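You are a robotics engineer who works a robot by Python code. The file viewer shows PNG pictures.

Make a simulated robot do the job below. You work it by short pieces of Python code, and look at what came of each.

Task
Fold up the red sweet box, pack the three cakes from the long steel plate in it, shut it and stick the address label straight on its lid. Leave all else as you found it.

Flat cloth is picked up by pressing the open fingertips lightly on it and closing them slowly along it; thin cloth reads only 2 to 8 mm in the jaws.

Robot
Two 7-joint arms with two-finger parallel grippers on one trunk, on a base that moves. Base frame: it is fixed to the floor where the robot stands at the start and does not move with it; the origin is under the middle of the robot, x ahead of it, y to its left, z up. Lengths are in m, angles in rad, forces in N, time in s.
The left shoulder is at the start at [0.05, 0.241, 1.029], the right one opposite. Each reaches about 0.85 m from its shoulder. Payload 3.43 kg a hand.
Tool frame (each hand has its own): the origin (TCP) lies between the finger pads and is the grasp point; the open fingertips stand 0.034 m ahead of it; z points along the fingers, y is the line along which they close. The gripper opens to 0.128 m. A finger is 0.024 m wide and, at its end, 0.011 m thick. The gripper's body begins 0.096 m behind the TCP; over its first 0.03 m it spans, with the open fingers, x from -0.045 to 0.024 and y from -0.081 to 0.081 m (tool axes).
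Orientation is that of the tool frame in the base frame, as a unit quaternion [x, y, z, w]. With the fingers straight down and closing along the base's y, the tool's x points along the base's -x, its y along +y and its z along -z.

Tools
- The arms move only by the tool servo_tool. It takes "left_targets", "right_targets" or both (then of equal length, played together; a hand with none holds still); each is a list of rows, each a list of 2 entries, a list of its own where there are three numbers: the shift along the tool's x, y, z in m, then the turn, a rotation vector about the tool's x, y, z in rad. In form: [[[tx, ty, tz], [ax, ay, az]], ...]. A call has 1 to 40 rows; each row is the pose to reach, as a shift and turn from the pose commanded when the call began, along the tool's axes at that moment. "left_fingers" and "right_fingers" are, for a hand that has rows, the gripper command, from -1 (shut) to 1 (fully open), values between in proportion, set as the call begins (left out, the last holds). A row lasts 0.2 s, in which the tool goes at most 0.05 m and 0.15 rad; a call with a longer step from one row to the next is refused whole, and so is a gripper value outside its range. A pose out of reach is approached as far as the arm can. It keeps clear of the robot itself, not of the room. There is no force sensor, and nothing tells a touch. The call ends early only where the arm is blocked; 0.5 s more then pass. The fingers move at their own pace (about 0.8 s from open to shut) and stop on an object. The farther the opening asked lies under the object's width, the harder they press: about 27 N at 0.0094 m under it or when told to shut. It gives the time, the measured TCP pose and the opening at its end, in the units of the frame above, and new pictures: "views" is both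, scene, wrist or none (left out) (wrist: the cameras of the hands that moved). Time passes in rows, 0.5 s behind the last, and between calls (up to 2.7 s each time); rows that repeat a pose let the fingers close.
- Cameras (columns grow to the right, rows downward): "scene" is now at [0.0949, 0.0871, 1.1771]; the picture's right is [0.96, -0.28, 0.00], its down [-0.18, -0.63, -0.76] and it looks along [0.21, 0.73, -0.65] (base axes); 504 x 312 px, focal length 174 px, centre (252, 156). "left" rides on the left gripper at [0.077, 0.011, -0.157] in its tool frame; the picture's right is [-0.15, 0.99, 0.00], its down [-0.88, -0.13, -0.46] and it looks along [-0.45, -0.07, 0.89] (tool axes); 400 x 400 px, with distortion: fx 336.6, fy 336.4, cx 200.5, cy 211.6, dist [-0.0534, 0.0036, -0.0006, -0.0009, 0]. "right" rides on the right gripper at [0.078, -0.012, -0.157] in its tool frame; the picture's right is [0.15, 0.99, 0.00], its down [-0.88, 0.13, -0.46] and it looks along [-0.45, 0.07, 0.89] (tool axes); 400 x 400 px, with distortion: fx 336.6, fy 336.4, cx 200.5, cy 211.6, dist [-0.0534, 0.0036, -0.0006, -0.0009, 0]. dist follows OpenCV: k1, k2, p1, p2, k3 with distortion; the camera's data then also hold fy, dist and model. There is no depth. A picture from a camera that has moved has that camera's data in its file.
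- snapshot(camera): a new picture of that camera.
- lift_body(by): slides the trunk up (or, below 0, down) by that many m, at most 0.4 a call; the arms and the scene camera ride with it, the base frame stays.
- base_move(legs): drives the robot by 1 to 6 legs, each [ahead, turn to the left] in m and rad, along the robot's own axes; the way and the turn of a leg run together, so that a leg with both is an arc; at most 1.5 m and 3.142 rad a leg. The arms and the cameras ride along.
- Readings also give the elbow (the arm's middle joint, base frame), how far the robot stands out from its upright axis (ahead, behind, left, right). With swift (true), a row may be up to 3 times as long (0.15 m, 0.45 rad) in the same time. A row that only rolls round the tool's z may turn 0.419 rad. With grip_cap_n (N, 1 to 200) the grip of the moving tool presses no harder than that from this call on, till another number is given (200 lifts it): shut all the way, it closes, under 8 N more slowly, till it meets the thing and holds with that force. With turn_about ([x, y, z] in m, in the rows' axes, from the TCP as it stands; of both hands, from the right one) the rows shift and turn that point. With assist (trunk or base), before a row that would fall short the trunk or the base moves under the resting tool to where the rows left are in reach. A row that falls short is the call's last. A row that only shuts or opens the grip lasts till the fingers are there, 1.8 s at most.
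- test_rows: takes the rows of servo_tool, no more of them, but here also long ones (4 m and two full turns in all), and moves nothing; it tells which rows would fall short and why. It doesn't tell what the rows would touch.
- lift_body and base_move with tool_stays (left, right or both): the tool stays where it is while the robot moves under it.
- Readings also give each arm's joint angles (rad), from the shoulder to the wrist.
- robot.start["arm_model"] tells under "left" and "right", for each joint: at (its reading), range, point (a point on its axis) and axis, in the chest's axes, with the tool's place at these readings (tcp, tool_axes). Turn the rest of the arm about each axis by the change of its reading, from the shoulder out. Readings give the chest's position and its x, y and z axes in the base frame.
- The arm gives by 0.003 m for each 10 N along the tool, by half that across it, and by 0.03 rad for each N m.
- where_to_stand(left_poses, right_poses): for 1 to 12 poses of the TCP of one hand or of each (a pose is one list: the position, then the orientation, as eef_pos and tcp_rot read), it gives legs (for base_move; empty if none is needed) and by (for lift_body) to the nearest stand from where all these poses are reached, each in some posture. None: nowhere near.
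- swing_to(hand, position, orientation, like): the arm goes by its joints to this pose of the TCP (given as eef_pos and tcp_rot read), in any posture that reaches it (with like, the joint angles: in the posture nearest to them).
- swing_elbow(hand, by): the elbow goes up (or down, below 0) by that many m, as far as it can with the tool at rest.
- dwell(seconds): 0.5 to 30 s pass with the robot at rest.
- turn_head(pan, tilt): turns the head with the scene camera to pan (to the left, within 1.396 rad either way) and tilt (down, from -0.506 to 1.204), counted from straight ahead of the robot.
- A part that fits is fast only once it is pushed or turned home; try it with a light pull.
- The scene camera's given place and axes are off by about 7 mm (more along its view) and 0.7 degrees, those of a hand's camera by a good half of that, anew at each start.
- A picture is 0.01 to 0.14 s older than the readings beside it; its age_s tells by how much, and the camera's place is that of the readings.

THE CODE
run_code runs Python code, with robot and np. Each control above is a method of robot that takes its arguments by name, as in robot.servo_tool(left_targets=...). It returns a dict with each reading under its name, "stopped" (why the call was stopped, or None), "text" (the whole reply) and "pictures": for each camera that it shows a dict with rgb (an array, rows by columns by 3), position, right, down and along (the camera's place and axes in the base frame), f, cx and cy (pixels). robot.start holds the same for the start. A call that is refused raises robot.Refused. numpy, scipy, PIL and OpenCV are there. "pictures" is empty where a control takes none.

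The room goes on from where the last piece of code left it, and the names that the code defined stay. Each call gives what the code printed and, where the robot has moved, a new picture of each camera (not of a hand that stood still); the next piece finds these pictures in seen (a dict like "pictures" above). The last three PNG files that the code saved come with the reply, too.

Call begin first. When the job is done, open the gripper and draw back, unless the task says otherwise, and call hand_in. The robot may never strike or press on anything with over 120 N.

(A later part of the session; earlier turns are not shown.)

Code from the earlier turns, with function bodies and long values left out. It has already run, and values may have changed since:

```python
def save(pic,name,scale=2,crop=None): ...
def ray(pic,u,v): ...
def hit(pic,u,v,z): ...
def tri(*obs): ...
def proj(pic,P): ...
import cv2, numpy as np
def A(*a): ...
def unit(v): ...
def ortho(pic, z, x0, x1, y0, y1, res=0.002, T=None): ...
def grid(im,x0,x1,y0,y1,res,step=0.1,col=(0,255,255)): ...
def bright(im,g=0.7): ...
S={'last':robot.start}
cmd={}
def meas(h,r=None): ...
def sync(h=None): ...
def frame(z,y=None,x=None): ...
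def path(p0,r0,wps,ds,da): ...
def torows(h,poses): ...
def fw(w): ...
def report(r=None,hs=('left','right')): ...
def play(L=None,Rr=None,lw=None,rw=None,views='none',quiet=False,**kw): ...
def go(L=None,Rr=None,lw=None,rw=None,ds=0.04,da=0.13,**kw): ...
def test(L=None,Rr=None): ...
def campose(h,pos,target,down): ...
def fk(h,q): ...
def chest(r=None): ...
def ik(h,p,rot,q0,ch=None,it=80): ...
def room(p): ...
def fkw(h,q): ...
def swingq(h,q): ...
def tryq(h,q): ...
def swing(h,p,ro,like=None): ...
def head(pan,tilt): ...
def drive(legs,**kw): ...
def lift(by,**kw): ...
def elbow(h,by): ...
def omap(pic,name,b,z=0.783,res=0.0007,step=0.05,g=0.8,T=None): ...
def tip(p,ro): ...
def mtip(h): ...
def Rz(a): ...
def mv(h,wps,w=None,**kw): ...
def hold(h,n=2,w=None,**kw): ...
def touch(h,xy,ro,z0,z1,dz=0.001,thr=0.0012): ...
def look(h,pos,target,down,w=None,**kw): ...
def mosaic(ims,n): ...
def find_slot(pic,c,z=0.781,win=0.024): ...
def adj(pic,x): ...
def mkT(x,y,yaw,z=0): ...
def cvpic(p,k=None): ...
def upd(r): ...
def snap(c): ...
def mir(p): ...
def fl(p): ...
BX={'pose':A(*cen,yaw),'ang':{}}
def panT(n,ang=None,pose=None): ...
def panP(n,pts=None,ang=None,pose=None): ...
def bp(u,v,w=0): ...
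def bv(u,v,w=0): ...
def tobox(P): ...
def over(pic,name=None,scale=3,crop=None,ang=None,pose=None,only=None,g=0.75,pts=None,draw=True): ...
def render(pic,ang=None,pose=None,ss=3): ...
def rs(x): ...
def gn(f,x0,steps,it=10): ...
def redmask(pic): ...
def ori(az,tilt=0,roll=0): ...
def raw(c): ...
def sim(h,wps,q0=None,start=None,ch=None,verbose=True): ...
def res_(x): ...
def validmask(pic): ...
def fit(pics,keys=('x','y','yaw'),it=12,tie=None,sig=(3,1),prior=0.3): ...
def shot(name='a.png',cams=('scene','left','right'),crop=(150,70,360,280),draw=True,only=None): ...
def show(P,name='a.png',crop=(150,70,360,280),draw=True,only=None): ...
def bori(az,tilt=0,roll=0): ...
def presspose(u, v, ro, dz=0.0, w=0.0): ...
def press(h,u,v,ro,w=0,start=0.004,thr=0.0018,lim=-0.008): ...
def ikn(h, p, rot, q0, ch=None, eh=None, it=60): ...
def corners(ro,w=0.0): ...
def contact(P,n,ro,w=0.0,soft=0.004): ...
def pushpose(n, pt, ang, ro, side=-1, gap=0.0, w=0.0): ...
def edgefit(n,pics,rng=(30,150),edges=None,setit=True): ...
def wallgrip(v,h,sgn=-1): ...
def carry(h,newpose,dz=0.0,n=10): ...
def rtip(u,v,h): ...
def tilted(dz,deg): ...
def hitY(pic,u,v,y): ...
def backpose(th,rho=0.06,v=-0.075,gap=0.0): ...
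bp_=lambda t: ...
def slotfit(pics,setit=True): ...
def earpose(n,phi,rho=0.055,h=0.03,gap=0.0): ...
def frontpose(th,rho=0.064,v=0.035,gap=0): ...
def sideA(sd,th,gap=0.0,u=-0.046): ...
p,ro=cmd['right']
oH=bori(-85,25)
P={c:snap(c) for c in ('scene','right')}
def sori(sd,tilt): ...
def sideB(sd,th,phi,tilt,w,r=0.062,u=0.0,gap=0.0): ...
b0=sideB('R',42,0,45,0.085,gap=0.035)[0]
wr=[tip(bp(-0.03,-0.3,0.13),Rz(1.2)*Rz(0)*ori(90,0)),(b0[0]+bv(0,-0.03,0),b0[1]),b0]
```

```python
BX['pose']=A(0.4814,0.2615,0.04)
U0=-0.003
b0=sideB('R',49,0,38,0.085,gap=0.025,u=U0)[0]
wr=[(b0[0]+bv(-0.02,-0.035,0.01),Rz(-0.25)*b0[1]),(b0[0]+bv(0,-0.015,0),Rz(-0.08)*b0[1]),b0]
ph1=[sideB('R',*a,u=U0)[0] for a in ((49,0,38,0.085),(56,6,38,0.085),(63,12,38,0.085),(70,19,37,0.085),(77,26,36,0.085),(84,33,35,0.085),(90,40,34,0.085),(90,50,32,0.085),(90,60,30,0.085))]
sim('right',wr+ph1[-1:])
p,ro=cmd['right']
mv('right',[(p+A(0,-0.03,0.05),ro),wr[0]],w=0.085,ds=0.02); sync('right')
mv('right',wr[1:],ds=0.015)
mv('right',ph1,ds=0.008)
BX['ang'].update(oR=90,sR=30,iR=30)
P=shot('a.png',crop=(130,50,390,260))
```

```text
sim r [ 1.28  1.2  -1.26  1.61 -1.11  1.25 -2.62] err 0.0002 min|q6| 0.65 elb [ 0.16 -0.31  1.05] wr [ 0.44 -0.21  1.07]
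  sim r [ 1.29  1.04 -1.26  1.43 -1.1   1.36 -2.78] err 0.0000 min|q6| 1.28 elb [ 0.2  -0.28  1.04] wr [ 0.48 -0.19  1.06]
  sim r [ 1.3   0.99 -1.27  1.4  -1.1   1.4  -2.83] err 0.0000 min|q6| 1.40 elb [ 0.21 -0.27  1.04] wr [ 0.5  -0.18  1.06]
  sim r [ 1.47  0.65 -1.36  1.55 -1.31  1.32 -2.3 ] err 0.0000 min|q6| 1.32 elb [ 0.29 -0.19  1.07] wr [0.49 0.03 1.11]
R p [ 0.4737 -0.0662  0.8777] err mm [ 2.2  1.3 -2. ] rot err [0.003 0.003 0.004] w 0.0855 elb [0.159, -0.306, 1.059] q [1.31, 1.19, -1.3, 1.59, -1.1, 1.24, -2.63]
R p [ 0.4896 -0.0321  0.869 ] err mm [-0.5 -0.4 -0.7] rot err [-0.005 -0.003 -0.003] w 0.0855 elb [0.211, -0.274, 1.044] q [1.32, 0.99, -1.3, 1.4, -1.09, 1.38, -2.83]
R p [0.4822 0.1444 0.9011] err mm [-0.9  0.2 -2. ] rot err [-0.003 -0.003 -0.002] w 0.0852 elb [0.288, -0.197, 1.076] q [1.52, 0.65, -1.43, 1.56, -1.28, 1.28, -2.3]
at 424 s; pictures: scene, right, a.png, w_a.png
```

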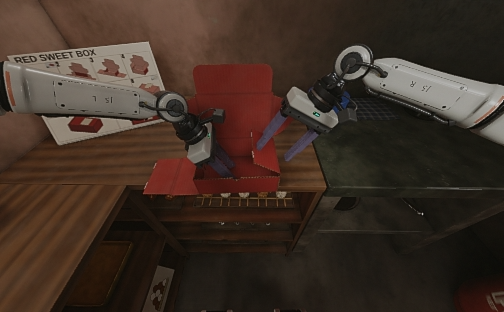

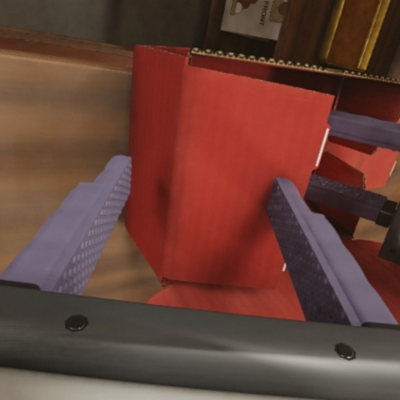

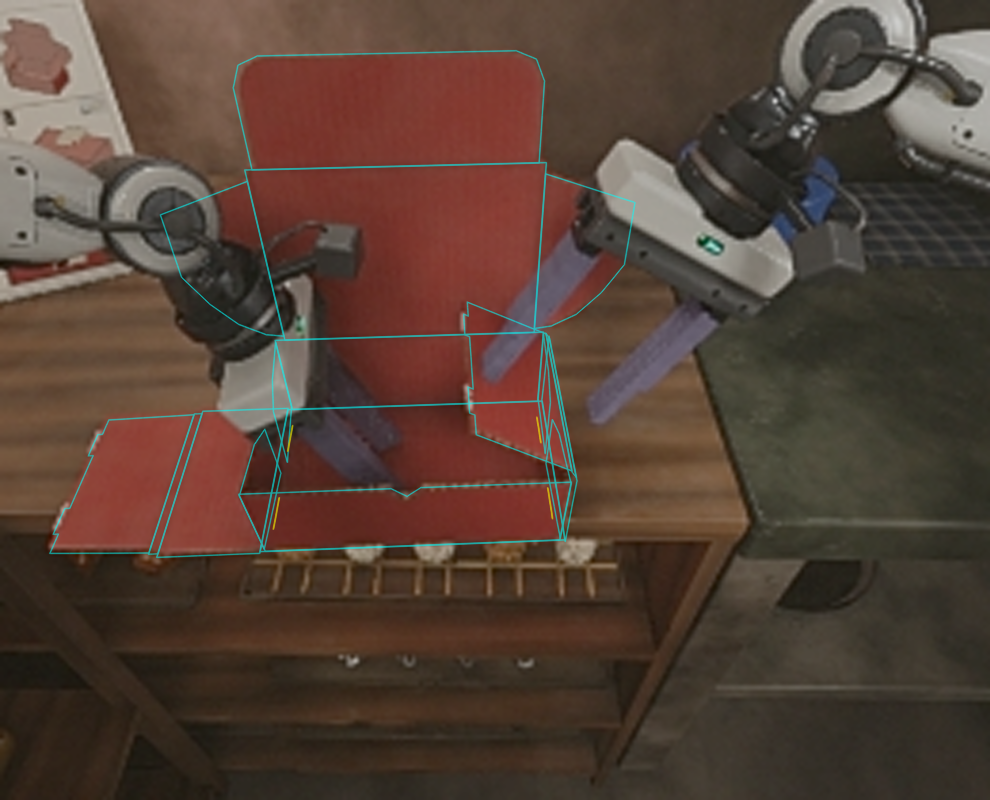

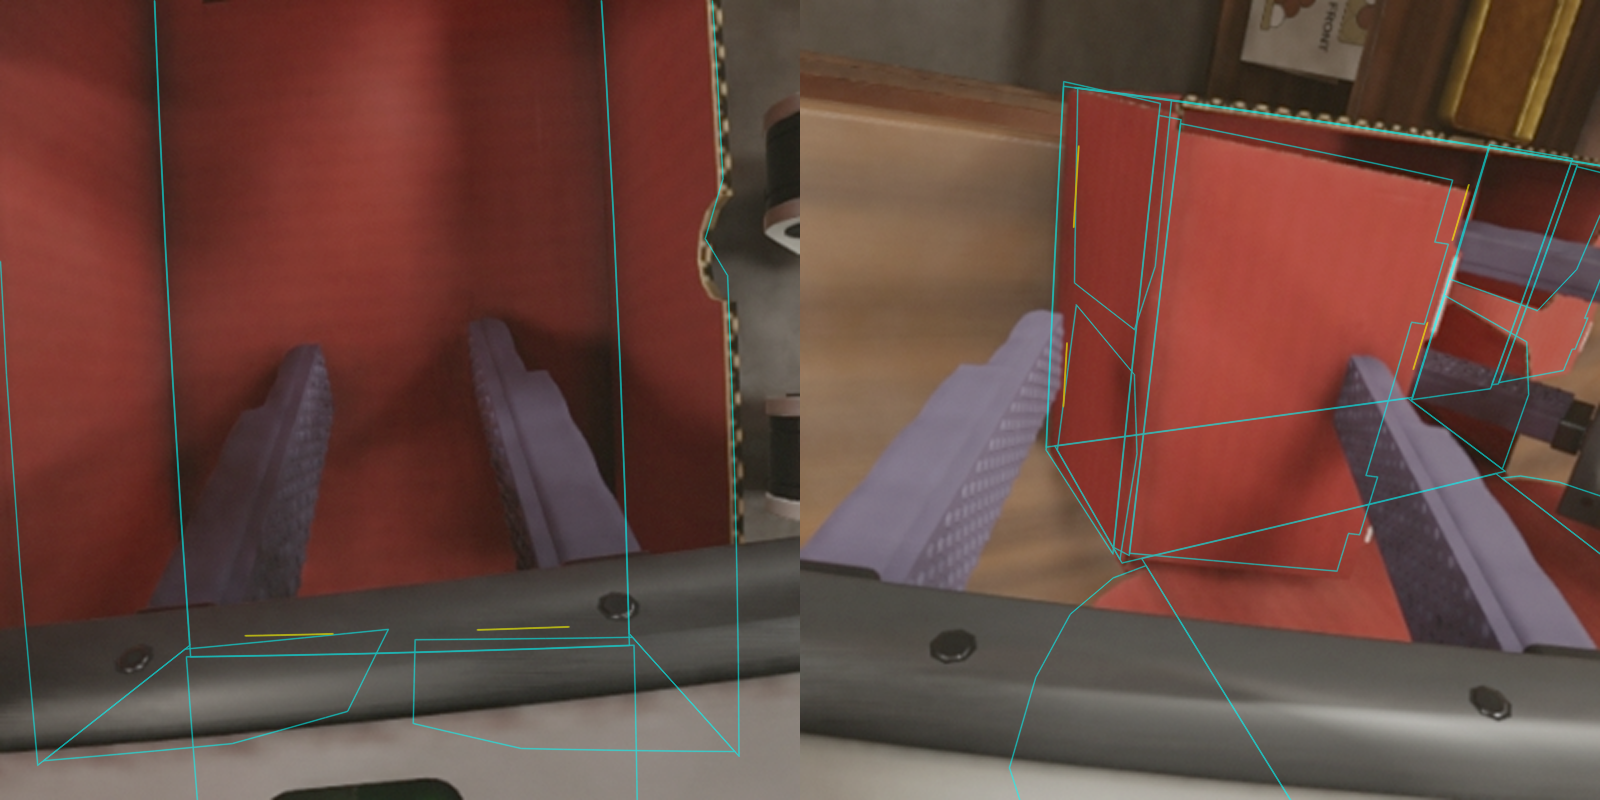

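```python
BX['pose']=A(0.4824,0.2628,0.04)
mv('right',[sideB('R',*a,u=U0)[0] for a in ((90,68,30,0.085),(90,76,30,0.085),(90,84,30,0.085),(90,90,30,0.085))],ds=0.007)
for a in ((90,98,25,0.080),(90,106,20,0.075),(90,114,16,0.070),(90,121,12,0.065)):
    mv('right',[sideB('R',*a,u=U0)[0]],w=a[3],ds=0.006,da=0.05)
BX['ang'].update(oR=90,sR=60,iR=61)
P=shot('a.png',cams=('scene','right'),crop=(160,90,340,230))
```

```text
R p [0.4826 0.1608 0.8732] err mm [-0.9  1.  -0.2] rot err [-0.001 -0.002 -0.002] w 0.0853 elb [0.292, -0.183, 1.063] q [1.47, 0.61, -1.45, 1.54, -1.32, 1.23, -2.3]
R p [0.4825 0.1636 0.872 ] err mm [-0.9  0.7  1.9] rot err [ 0.001 -0.     0.002] w 0.0805 elb [0.303, -0.174, 1.069] q [1.51, 0.56, -1.48, 1.52, -1.36, 1.27, -2.25]
R p [0.4823 0.1661 0.8668] err mm [-1.   0.6  0.3] rot err [-0.003 -0.     0.001] w 0.0748 elb [0.309, -0.156, 1.078] q [1.54, 0.51, -1.52, 1.51, -1.4, 1.32, -2.19]
R p [0.4815 0.1676 0.8616] err mm [-1.7  0.7 -0.2] rot err [ 0.002 -0.002  0.001] w 0.07 elb [0.312, -0.145, 1.084] q [1.56, 0.47, -1.55, 1.49, -1.43, 1.36, -2.16]
R p [0.4828 0.1688 0.8579] err mm [-0.4  1.  -0.2] rot err [0.002 0.001 0.001] w 0.0652 elb [0.321, -0.13, 1.087] q [1.58, 0.42, -1.57, 1.47, -1.45, 1.4, -2.14]
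at 429 s; pictures: scene, right, a.png
```

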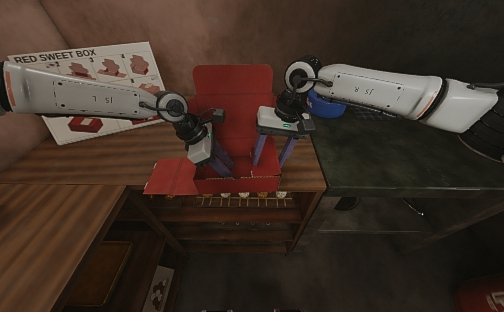

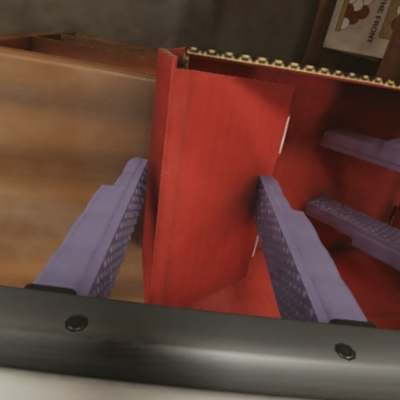

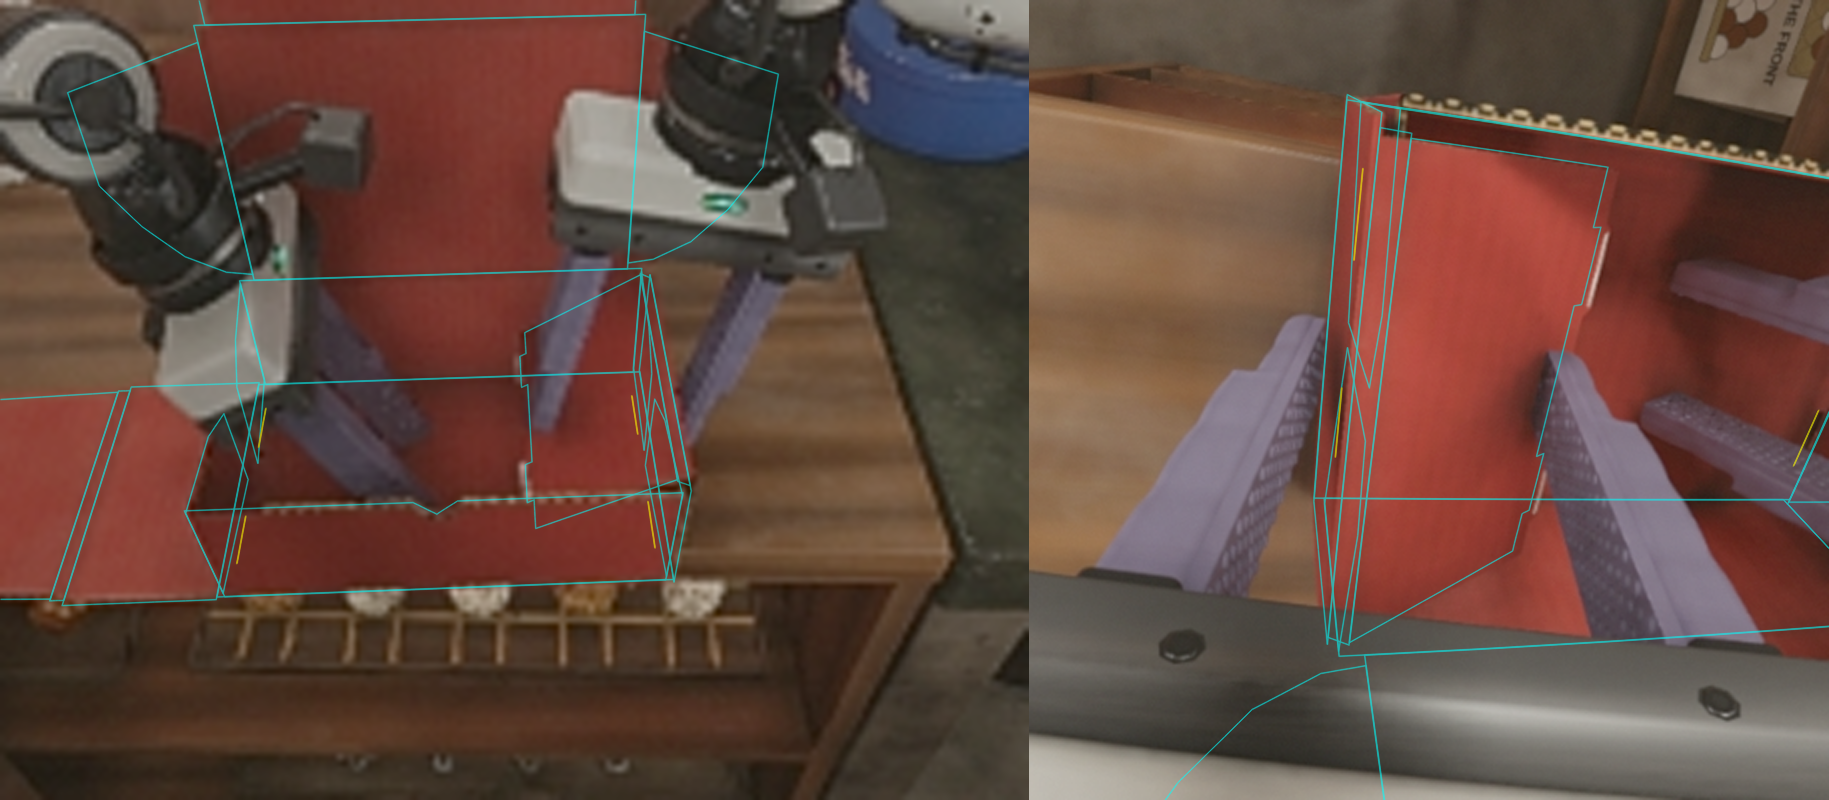

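```python
for a in ((90,128,8,0.060),(90,135,4,0.054),(90,141,1,0.049),(90,147,0,0.044)):
    mv('right',[sideB('R',*a,u=U0)[0]],w=a[3],ds=0.006,da=0.05,quiet=True)
def clamp(sd,w,h,so=0.1185):
    sv=1 if sd=='L' else -1
    return tip(bp(U0,sv*(so-w/2),h),sori(sd,0))
report(hs=['right'])
for w,h in ((0.038,0.024),(0.032,0.021),(0.026,0.019)):
    mv('right',clamp('R',w,h),w=w,ds=0.004)
BX['ang'].update(oR=90,sR=75,iR=90)
P=shot('a.png',cams=('scene','right'),crop=(160,90,340,230))
```

```text
R p [0.4832 0.1675 0.8423] err mm [-0.1  1.1 -1.3] rot err [-0.001 -0.004 -0.002] w 0.0443 elb [0.334, -0.091, 1.098] q [1.62, 0.29, -1.66, 1.39, -1.52, 1.5, -2.07]
R p [0.4822 0.1633 0.8389] err mm [-1.2  0.1 -0.9] rot err [ 0.001 -0.006 -0.002] w 0.0384 elb [0.33, -0.092, 1.096] q [1.61, 0.3, -1.66, 1.4, -1.52, 1.49, -2.07]
R p [0.483  0.1599 0.8369] err mm [-0.5 -0.3  0.1] rot err [ 0.     0.    -0.002] w 0.0326 elb [0.332, -0.1, 1.092] q [1.61, 0.31, -1.66, 1.4, -1.52, 1.49, -2.08]
R p [0.4814 0.1585 0.8353] err mm [-2.2  1.2  0.5] rot err [ 0.005 -0.003 -0.002] w 0.028 elb [0.327, -0.098, 1.095] q [1.6, 0.32, -1.66, 1.41, -1.52, 1.49, -2.08]
at 436 s; pictures: scene, right, a.png
```

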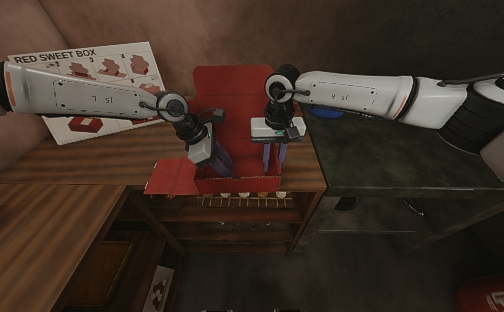

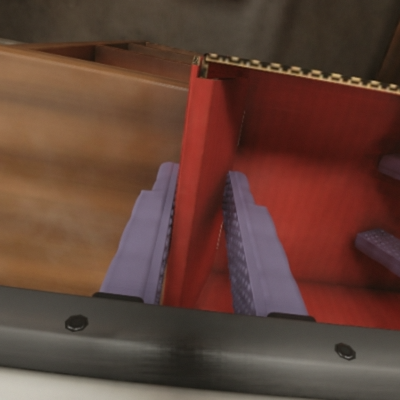

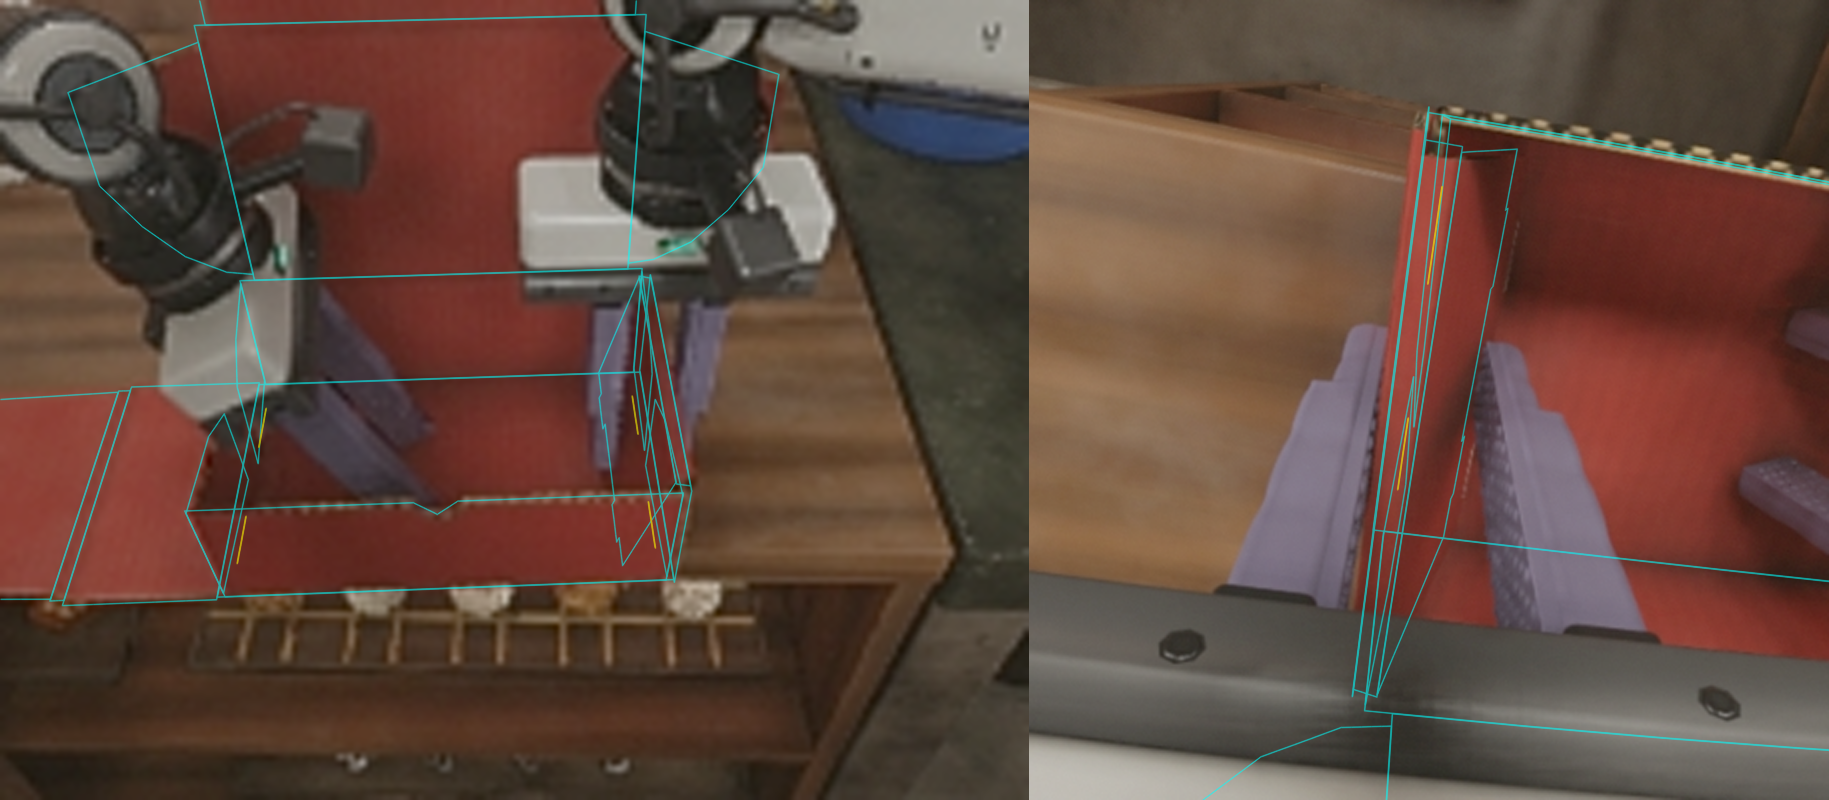

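```python
for w in (0.021,0.016,0.011):
    mv('right',clamp('R',w+0.002,0.019,0.118),w=w,ds=0.004)
BX['ang'].update(oR=90,sR=90,iR=90)
P=shot('a.png',cams=('scene','right'),crop=(160,90,340,230),draw=False)
```

```text
R p [0.4839 0.1579 0.8363] err mm [0.3 1.7 1.5] rot err [ 0.018 -0.002 -0.   ] w 0.0259 elb [0.326, -0.104, 1.092] q [1.6, 0.32, -1.66, 1.41, -1.52, 1.48, -2.08]
R p [0.4819 0.1557 0.8358] err mm [-1.9  1.9  1. ] rot err [ 0.024 -0.003 -0.   ] w 0.0233 elb [0.327, -0.107, 1.093] q [1.6, 0.33, -1.66, 1.42, -1.52, 1.48, -2.09]
R p [0.4816 0.1544 0.8362] err mm [-2.2  3.1  1.4] rot err [ 0.022 -0.005 -0.   ] w 0.0197 elb [0.328, -0.108, 1.093] q [1.6, 0.34, -1.66, 1.43, -1.52, 1.48, -2.09]
at 439 s; pictures: scene, right, a.png
```

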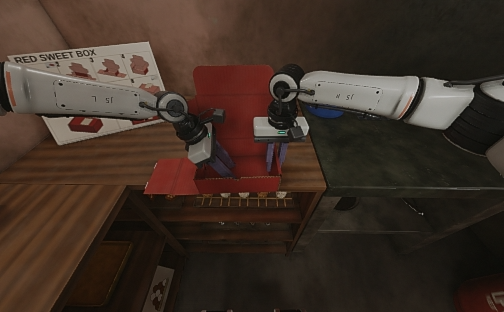

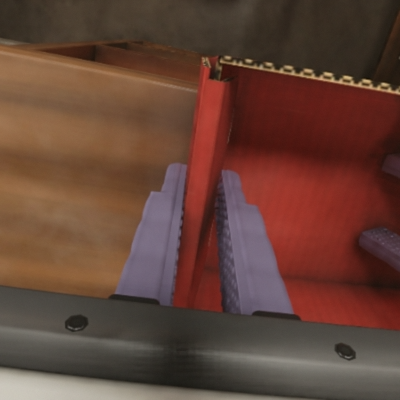

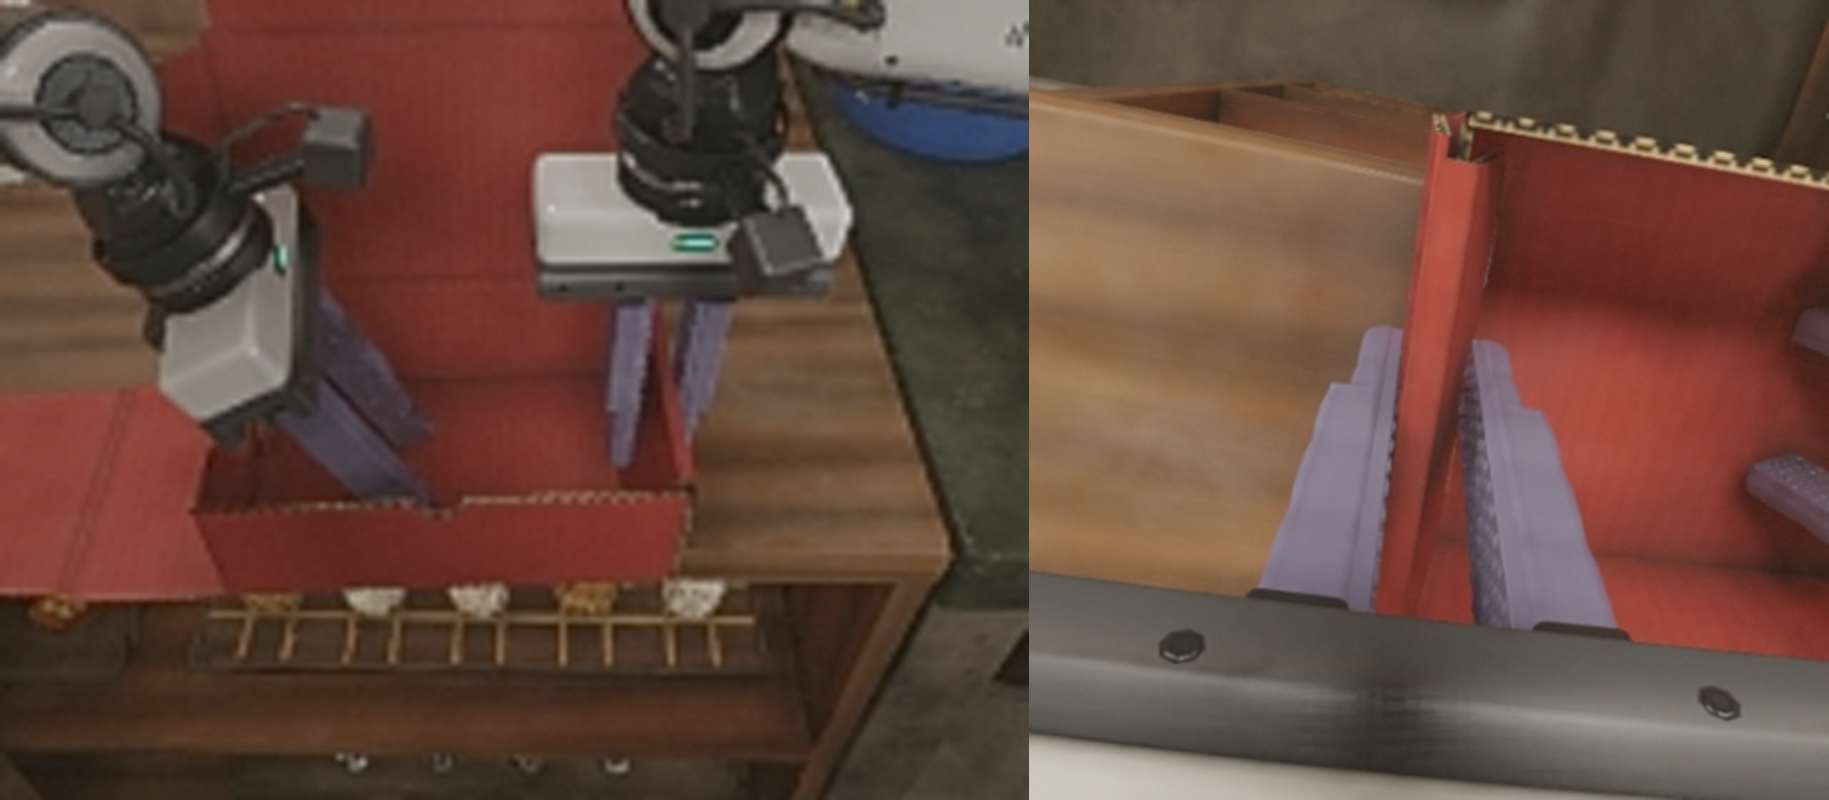

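```python
for i in range(3):
    w0=S['last']['right_grip_width']
    mv('right',clamp('R',w0+0.002,0.019,0.1185),w=w0+0.003,quiet=True); hold('right',1,quiet=True)
    mv('right',clamp('R',max(w0-0.005,0.011),0.021,0.1175),w=0.003,ds=0.001); hold('right',1)
    if S['last']['right_grip_width']<0.0125: break
P=shot('a.png',cams=('scene','right'),crop=(160,90,340,230),draw=False)
```

```text
R p [0.4838 0.1499 0.8349] err mm [-0.  -2.7 -1.9] rot err [ 0.004 -0.003 -0.002] w 0.0123 elb [0.328, -0.107, 1.093] q [1.6, 0.34, -1.66, 1.42, -1.53, 1.49, -2.09]
R p [0.4828 0.15   0.8346] err mm [-1.  -2.6 -2.2] rot err [-0.005 -0.003 -0.002] w 0.0087 elb [0.329, -0.104, 1.092] q [1.61, 0.33, -1.67, 1.42, -1.53, 1.49, -2.08]
at 443 s; pictures: scene, right, a.png
```

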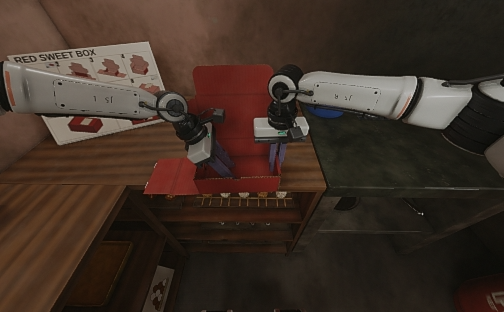

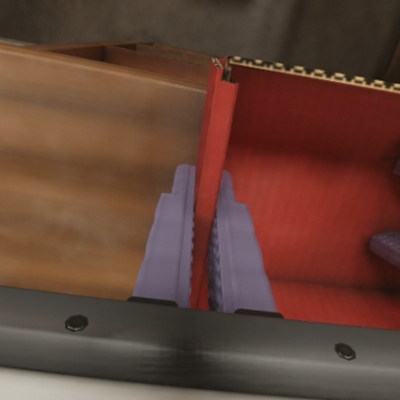

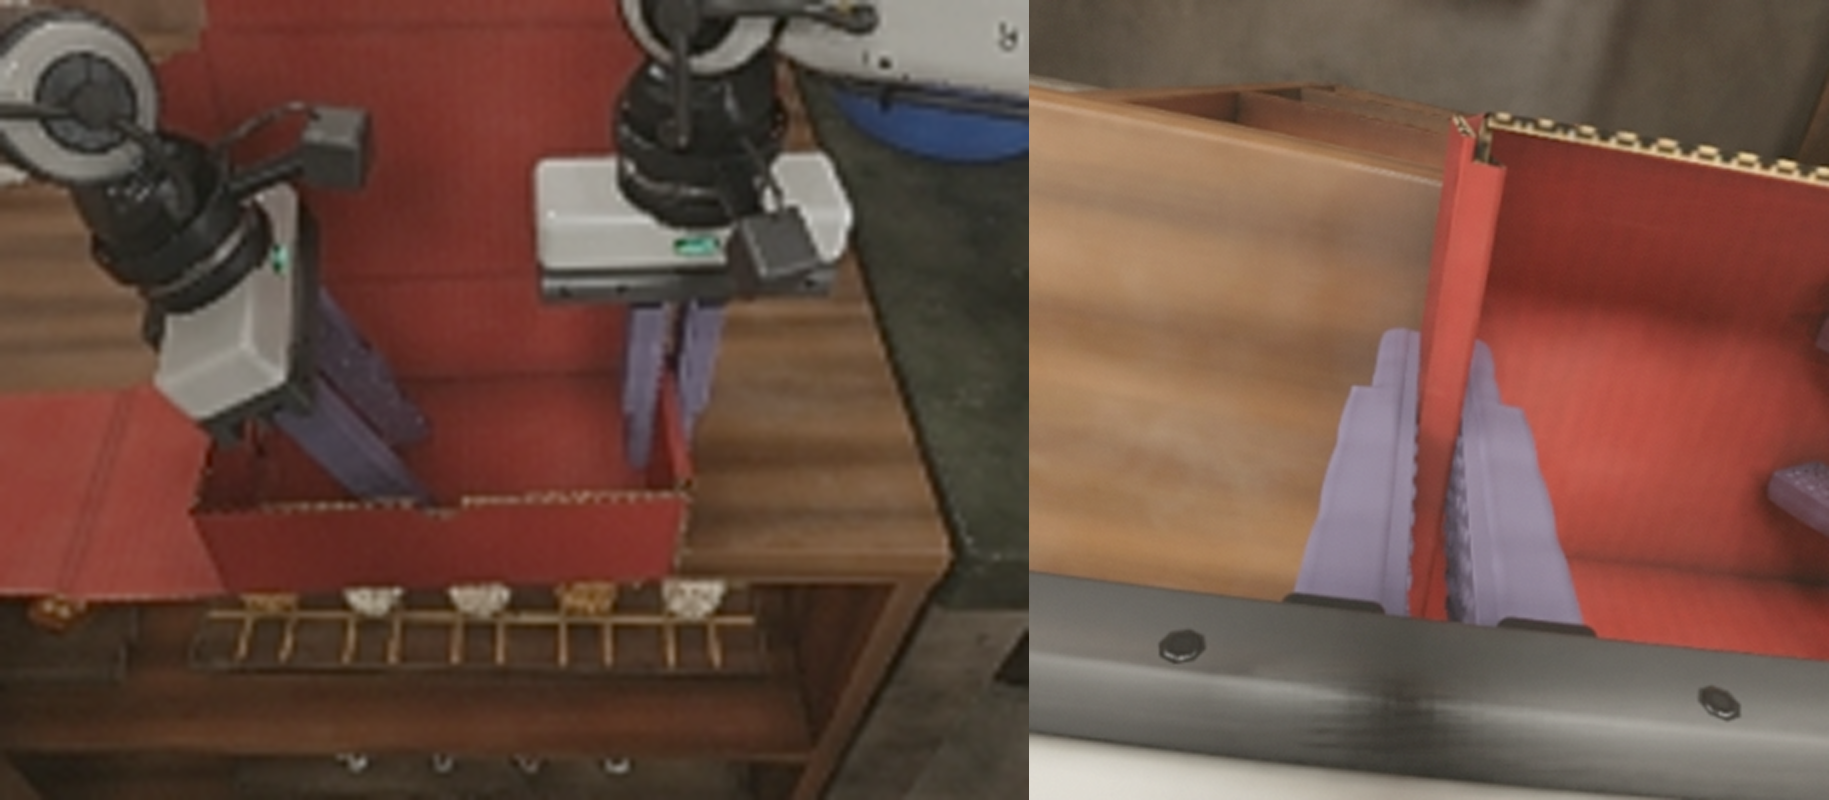

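```python
mv('right',clamp('R',0.009,0.0165,0.1175),ds=0.002)
for w in (0.012,0.018,0.03):
    mv('right',clamp('R',0.009,0.0175,0.1175),w=w)
P=shot('a.png',cams=('scene','right'),crop=(160,90,340,230),draw=False)
mv('right',clamp('R',0.009,0.10,0.1175),ds=0.02)
mv('right',tip(bp(-0.01,-0.09,0.11),sori('R',-0)),w=0.08); hold('right',1,quiet=True)
P=shot('b.png',cams=('scene','right'),crop=(160,90,340,230),draw=False)
```

```text
R p [0.4827 0.15   0.8345] err mm [-1.2  0.2  2.2] rot err [-0.005 -0.003 -0.002] w 0.0088 elb [0.329, -0.104, 1.092] q [1.6, 0.33, -1.67, 1.42, -1.53, 1.49, -2.09]
R p [0.4839 0.1499 0.8322] err mm [ 0.   0.2 -1.1] rot err [-0.003 -0.005 -0.002] w 0.0119 elb [0.325, -0.107, 1.092] q [1.6, 0.33, -1.67, 1.42, -1.53, 1.49, -2.08]
R p [0.4845 0.1501 0.8319] err mm [ 0.5  0.3 -1.4] rot err [-0.002  0.    -0.002] w 0.0181 elb [0.329, -0.102, 1.09] q [1.6, 0.33, -1.67, 1.41, -1.53, 1.49, -2.09]
R p [0.4846 0.1501 0.8319] err mm [ 0.6  0.3 -1.4] rot err [ 0.     0.    -0.002] w 0.0297 elb [0.329, -0.102, 1.09] q [1.6, 0.33, -1.67, 1.41, -1.53, 1.49, -2.09]
R p [0.4825 0.1506 0.9159] err mm [-1.4  0.9  0.1] rot err [-0.    -0.002 -0.002] w 0.0297 elb [0.327, -0.108, 1.136] q [1.72, 0.33, -1.6, 1.4, -1.44, 1.62, -2.1]
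R p [0.4755 0.1733 0.9247] err mm [-0.5  0.8 -1.1] rot err [-0.002 -0.002 -0.002] w 0.0801 elb [0.325, -0.091, 1.14] q [1.74, 0.28, -1.59, 1.39, -1.42, 1.63, -2.05]
at 450 s; pictures: scene, right, a.png, b.png
```

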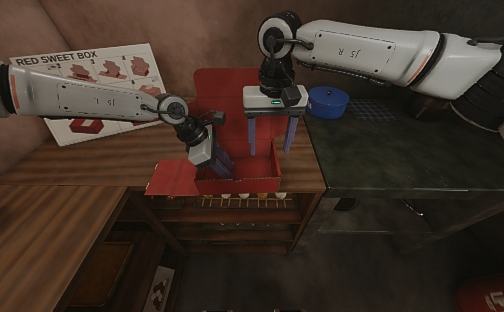

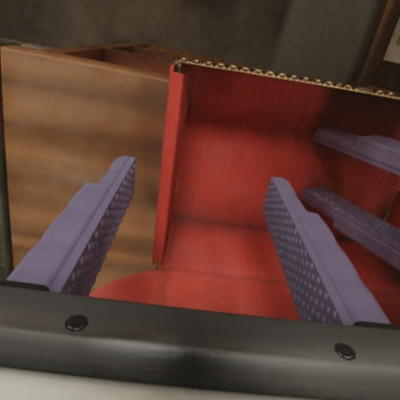

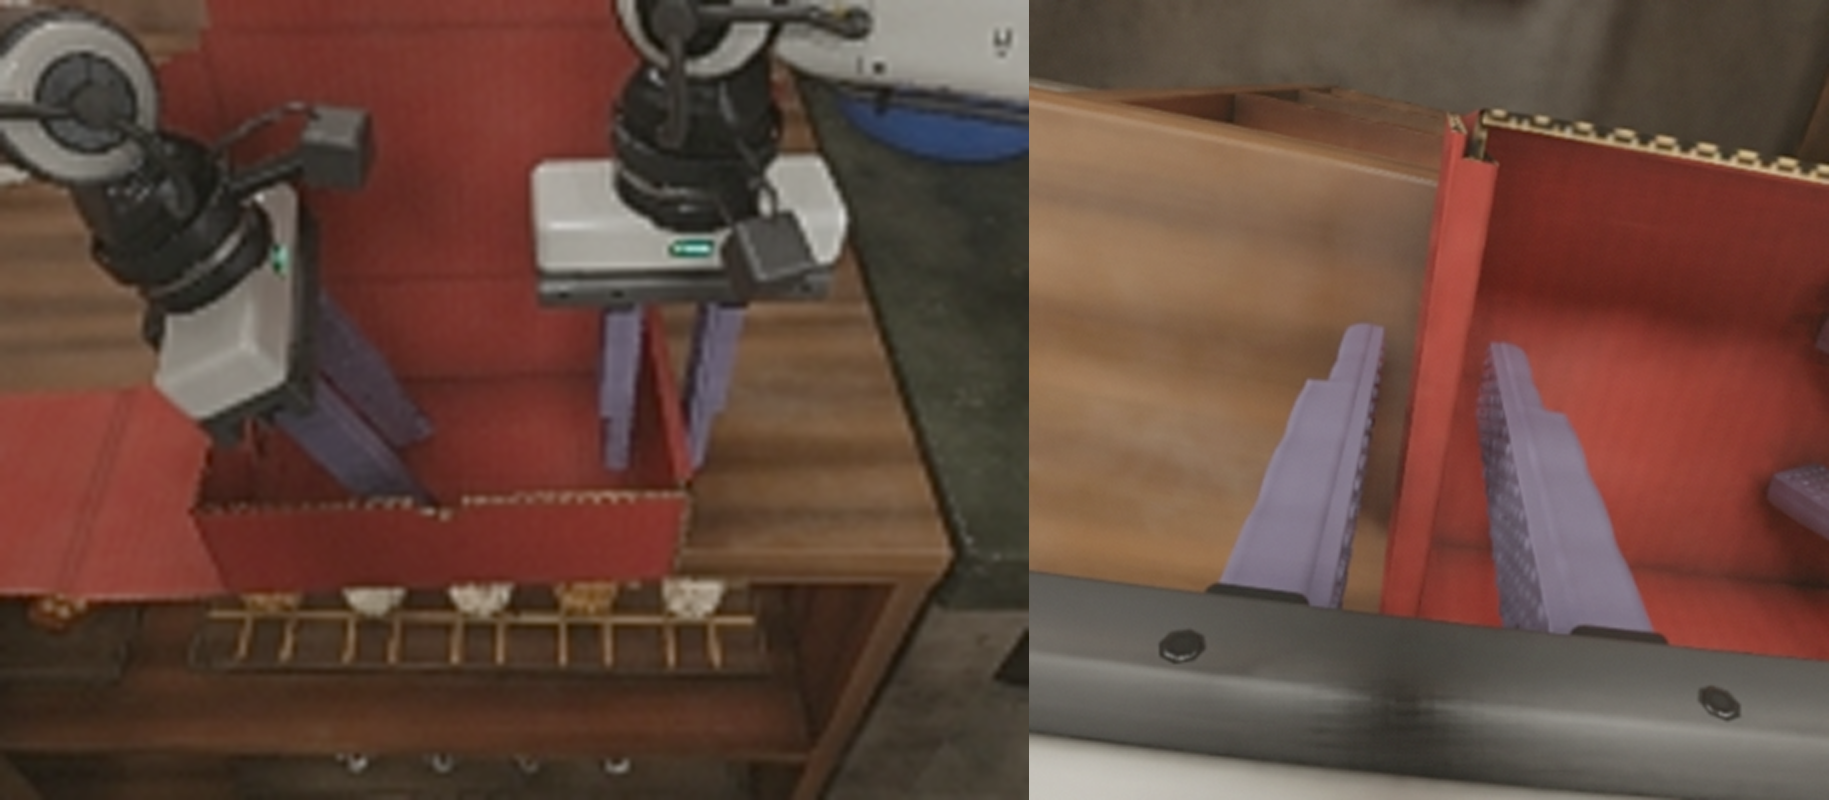

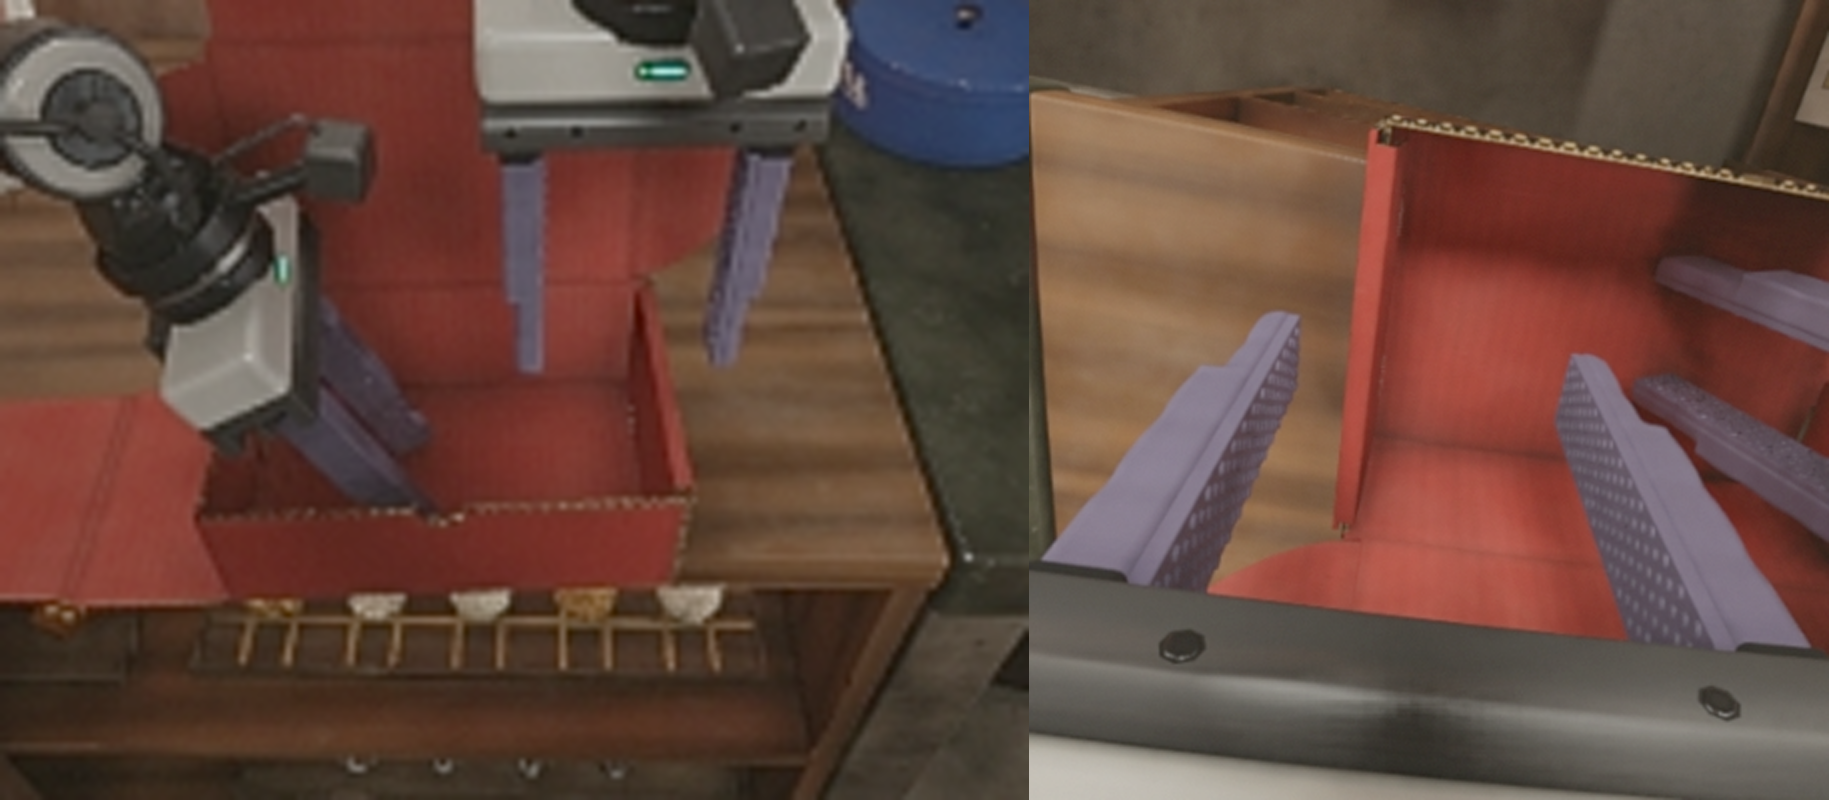

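```python
BX['ang'].update(oR=89,sR=90,iR=90,B=87,F=88)
mv('right',tip(bp(-0.02,-0.16,0.13),bori(130,15)),w=0.045,quiet=True)
mv('left',[presspose(-0.003,0.018,oH,0.02),presspose(-0.003,0.0,oH,0.05),tip(bp(-0.005,0.0,0.085),bori(-90,45))],ds=0.02,quiet=True); hold('left',1,quiet=True); sync('left')
Pl=snap('left')
mv('left',[tip(bp(-0.01,0.05,0.12),bori(-90,40)),tip(bp(-0.01,0.18,0.13),bori(-90,30))],w=0.1,quiet=True); hold('left',1,quiet=True)
P={c:snap(c) for c in ('scene','left','right')}
fit([P['scene'],P['left'],P['right']],('x','y','yaw','B','lid'))
show(P,'a.png',crop=(130,50,390,260)); over(Pl,'b.png',3,draw=False)
```

```text
fit [0.4834 0.2625 0.0437] {'F': 88.0, 'B': 87.0, 'eBR': 92.0, 'lid': -1.3, 'T': 0.0, 'eBL': 96.0, 'eFL': 92.0, 'eFR': 92.0, 'oR': 89.0, 'sR': 90.0, 'iR': 90.0} res 1156.9
at 456 s; pictures: scene, right, left, a.png, w_a.png, b.png
```

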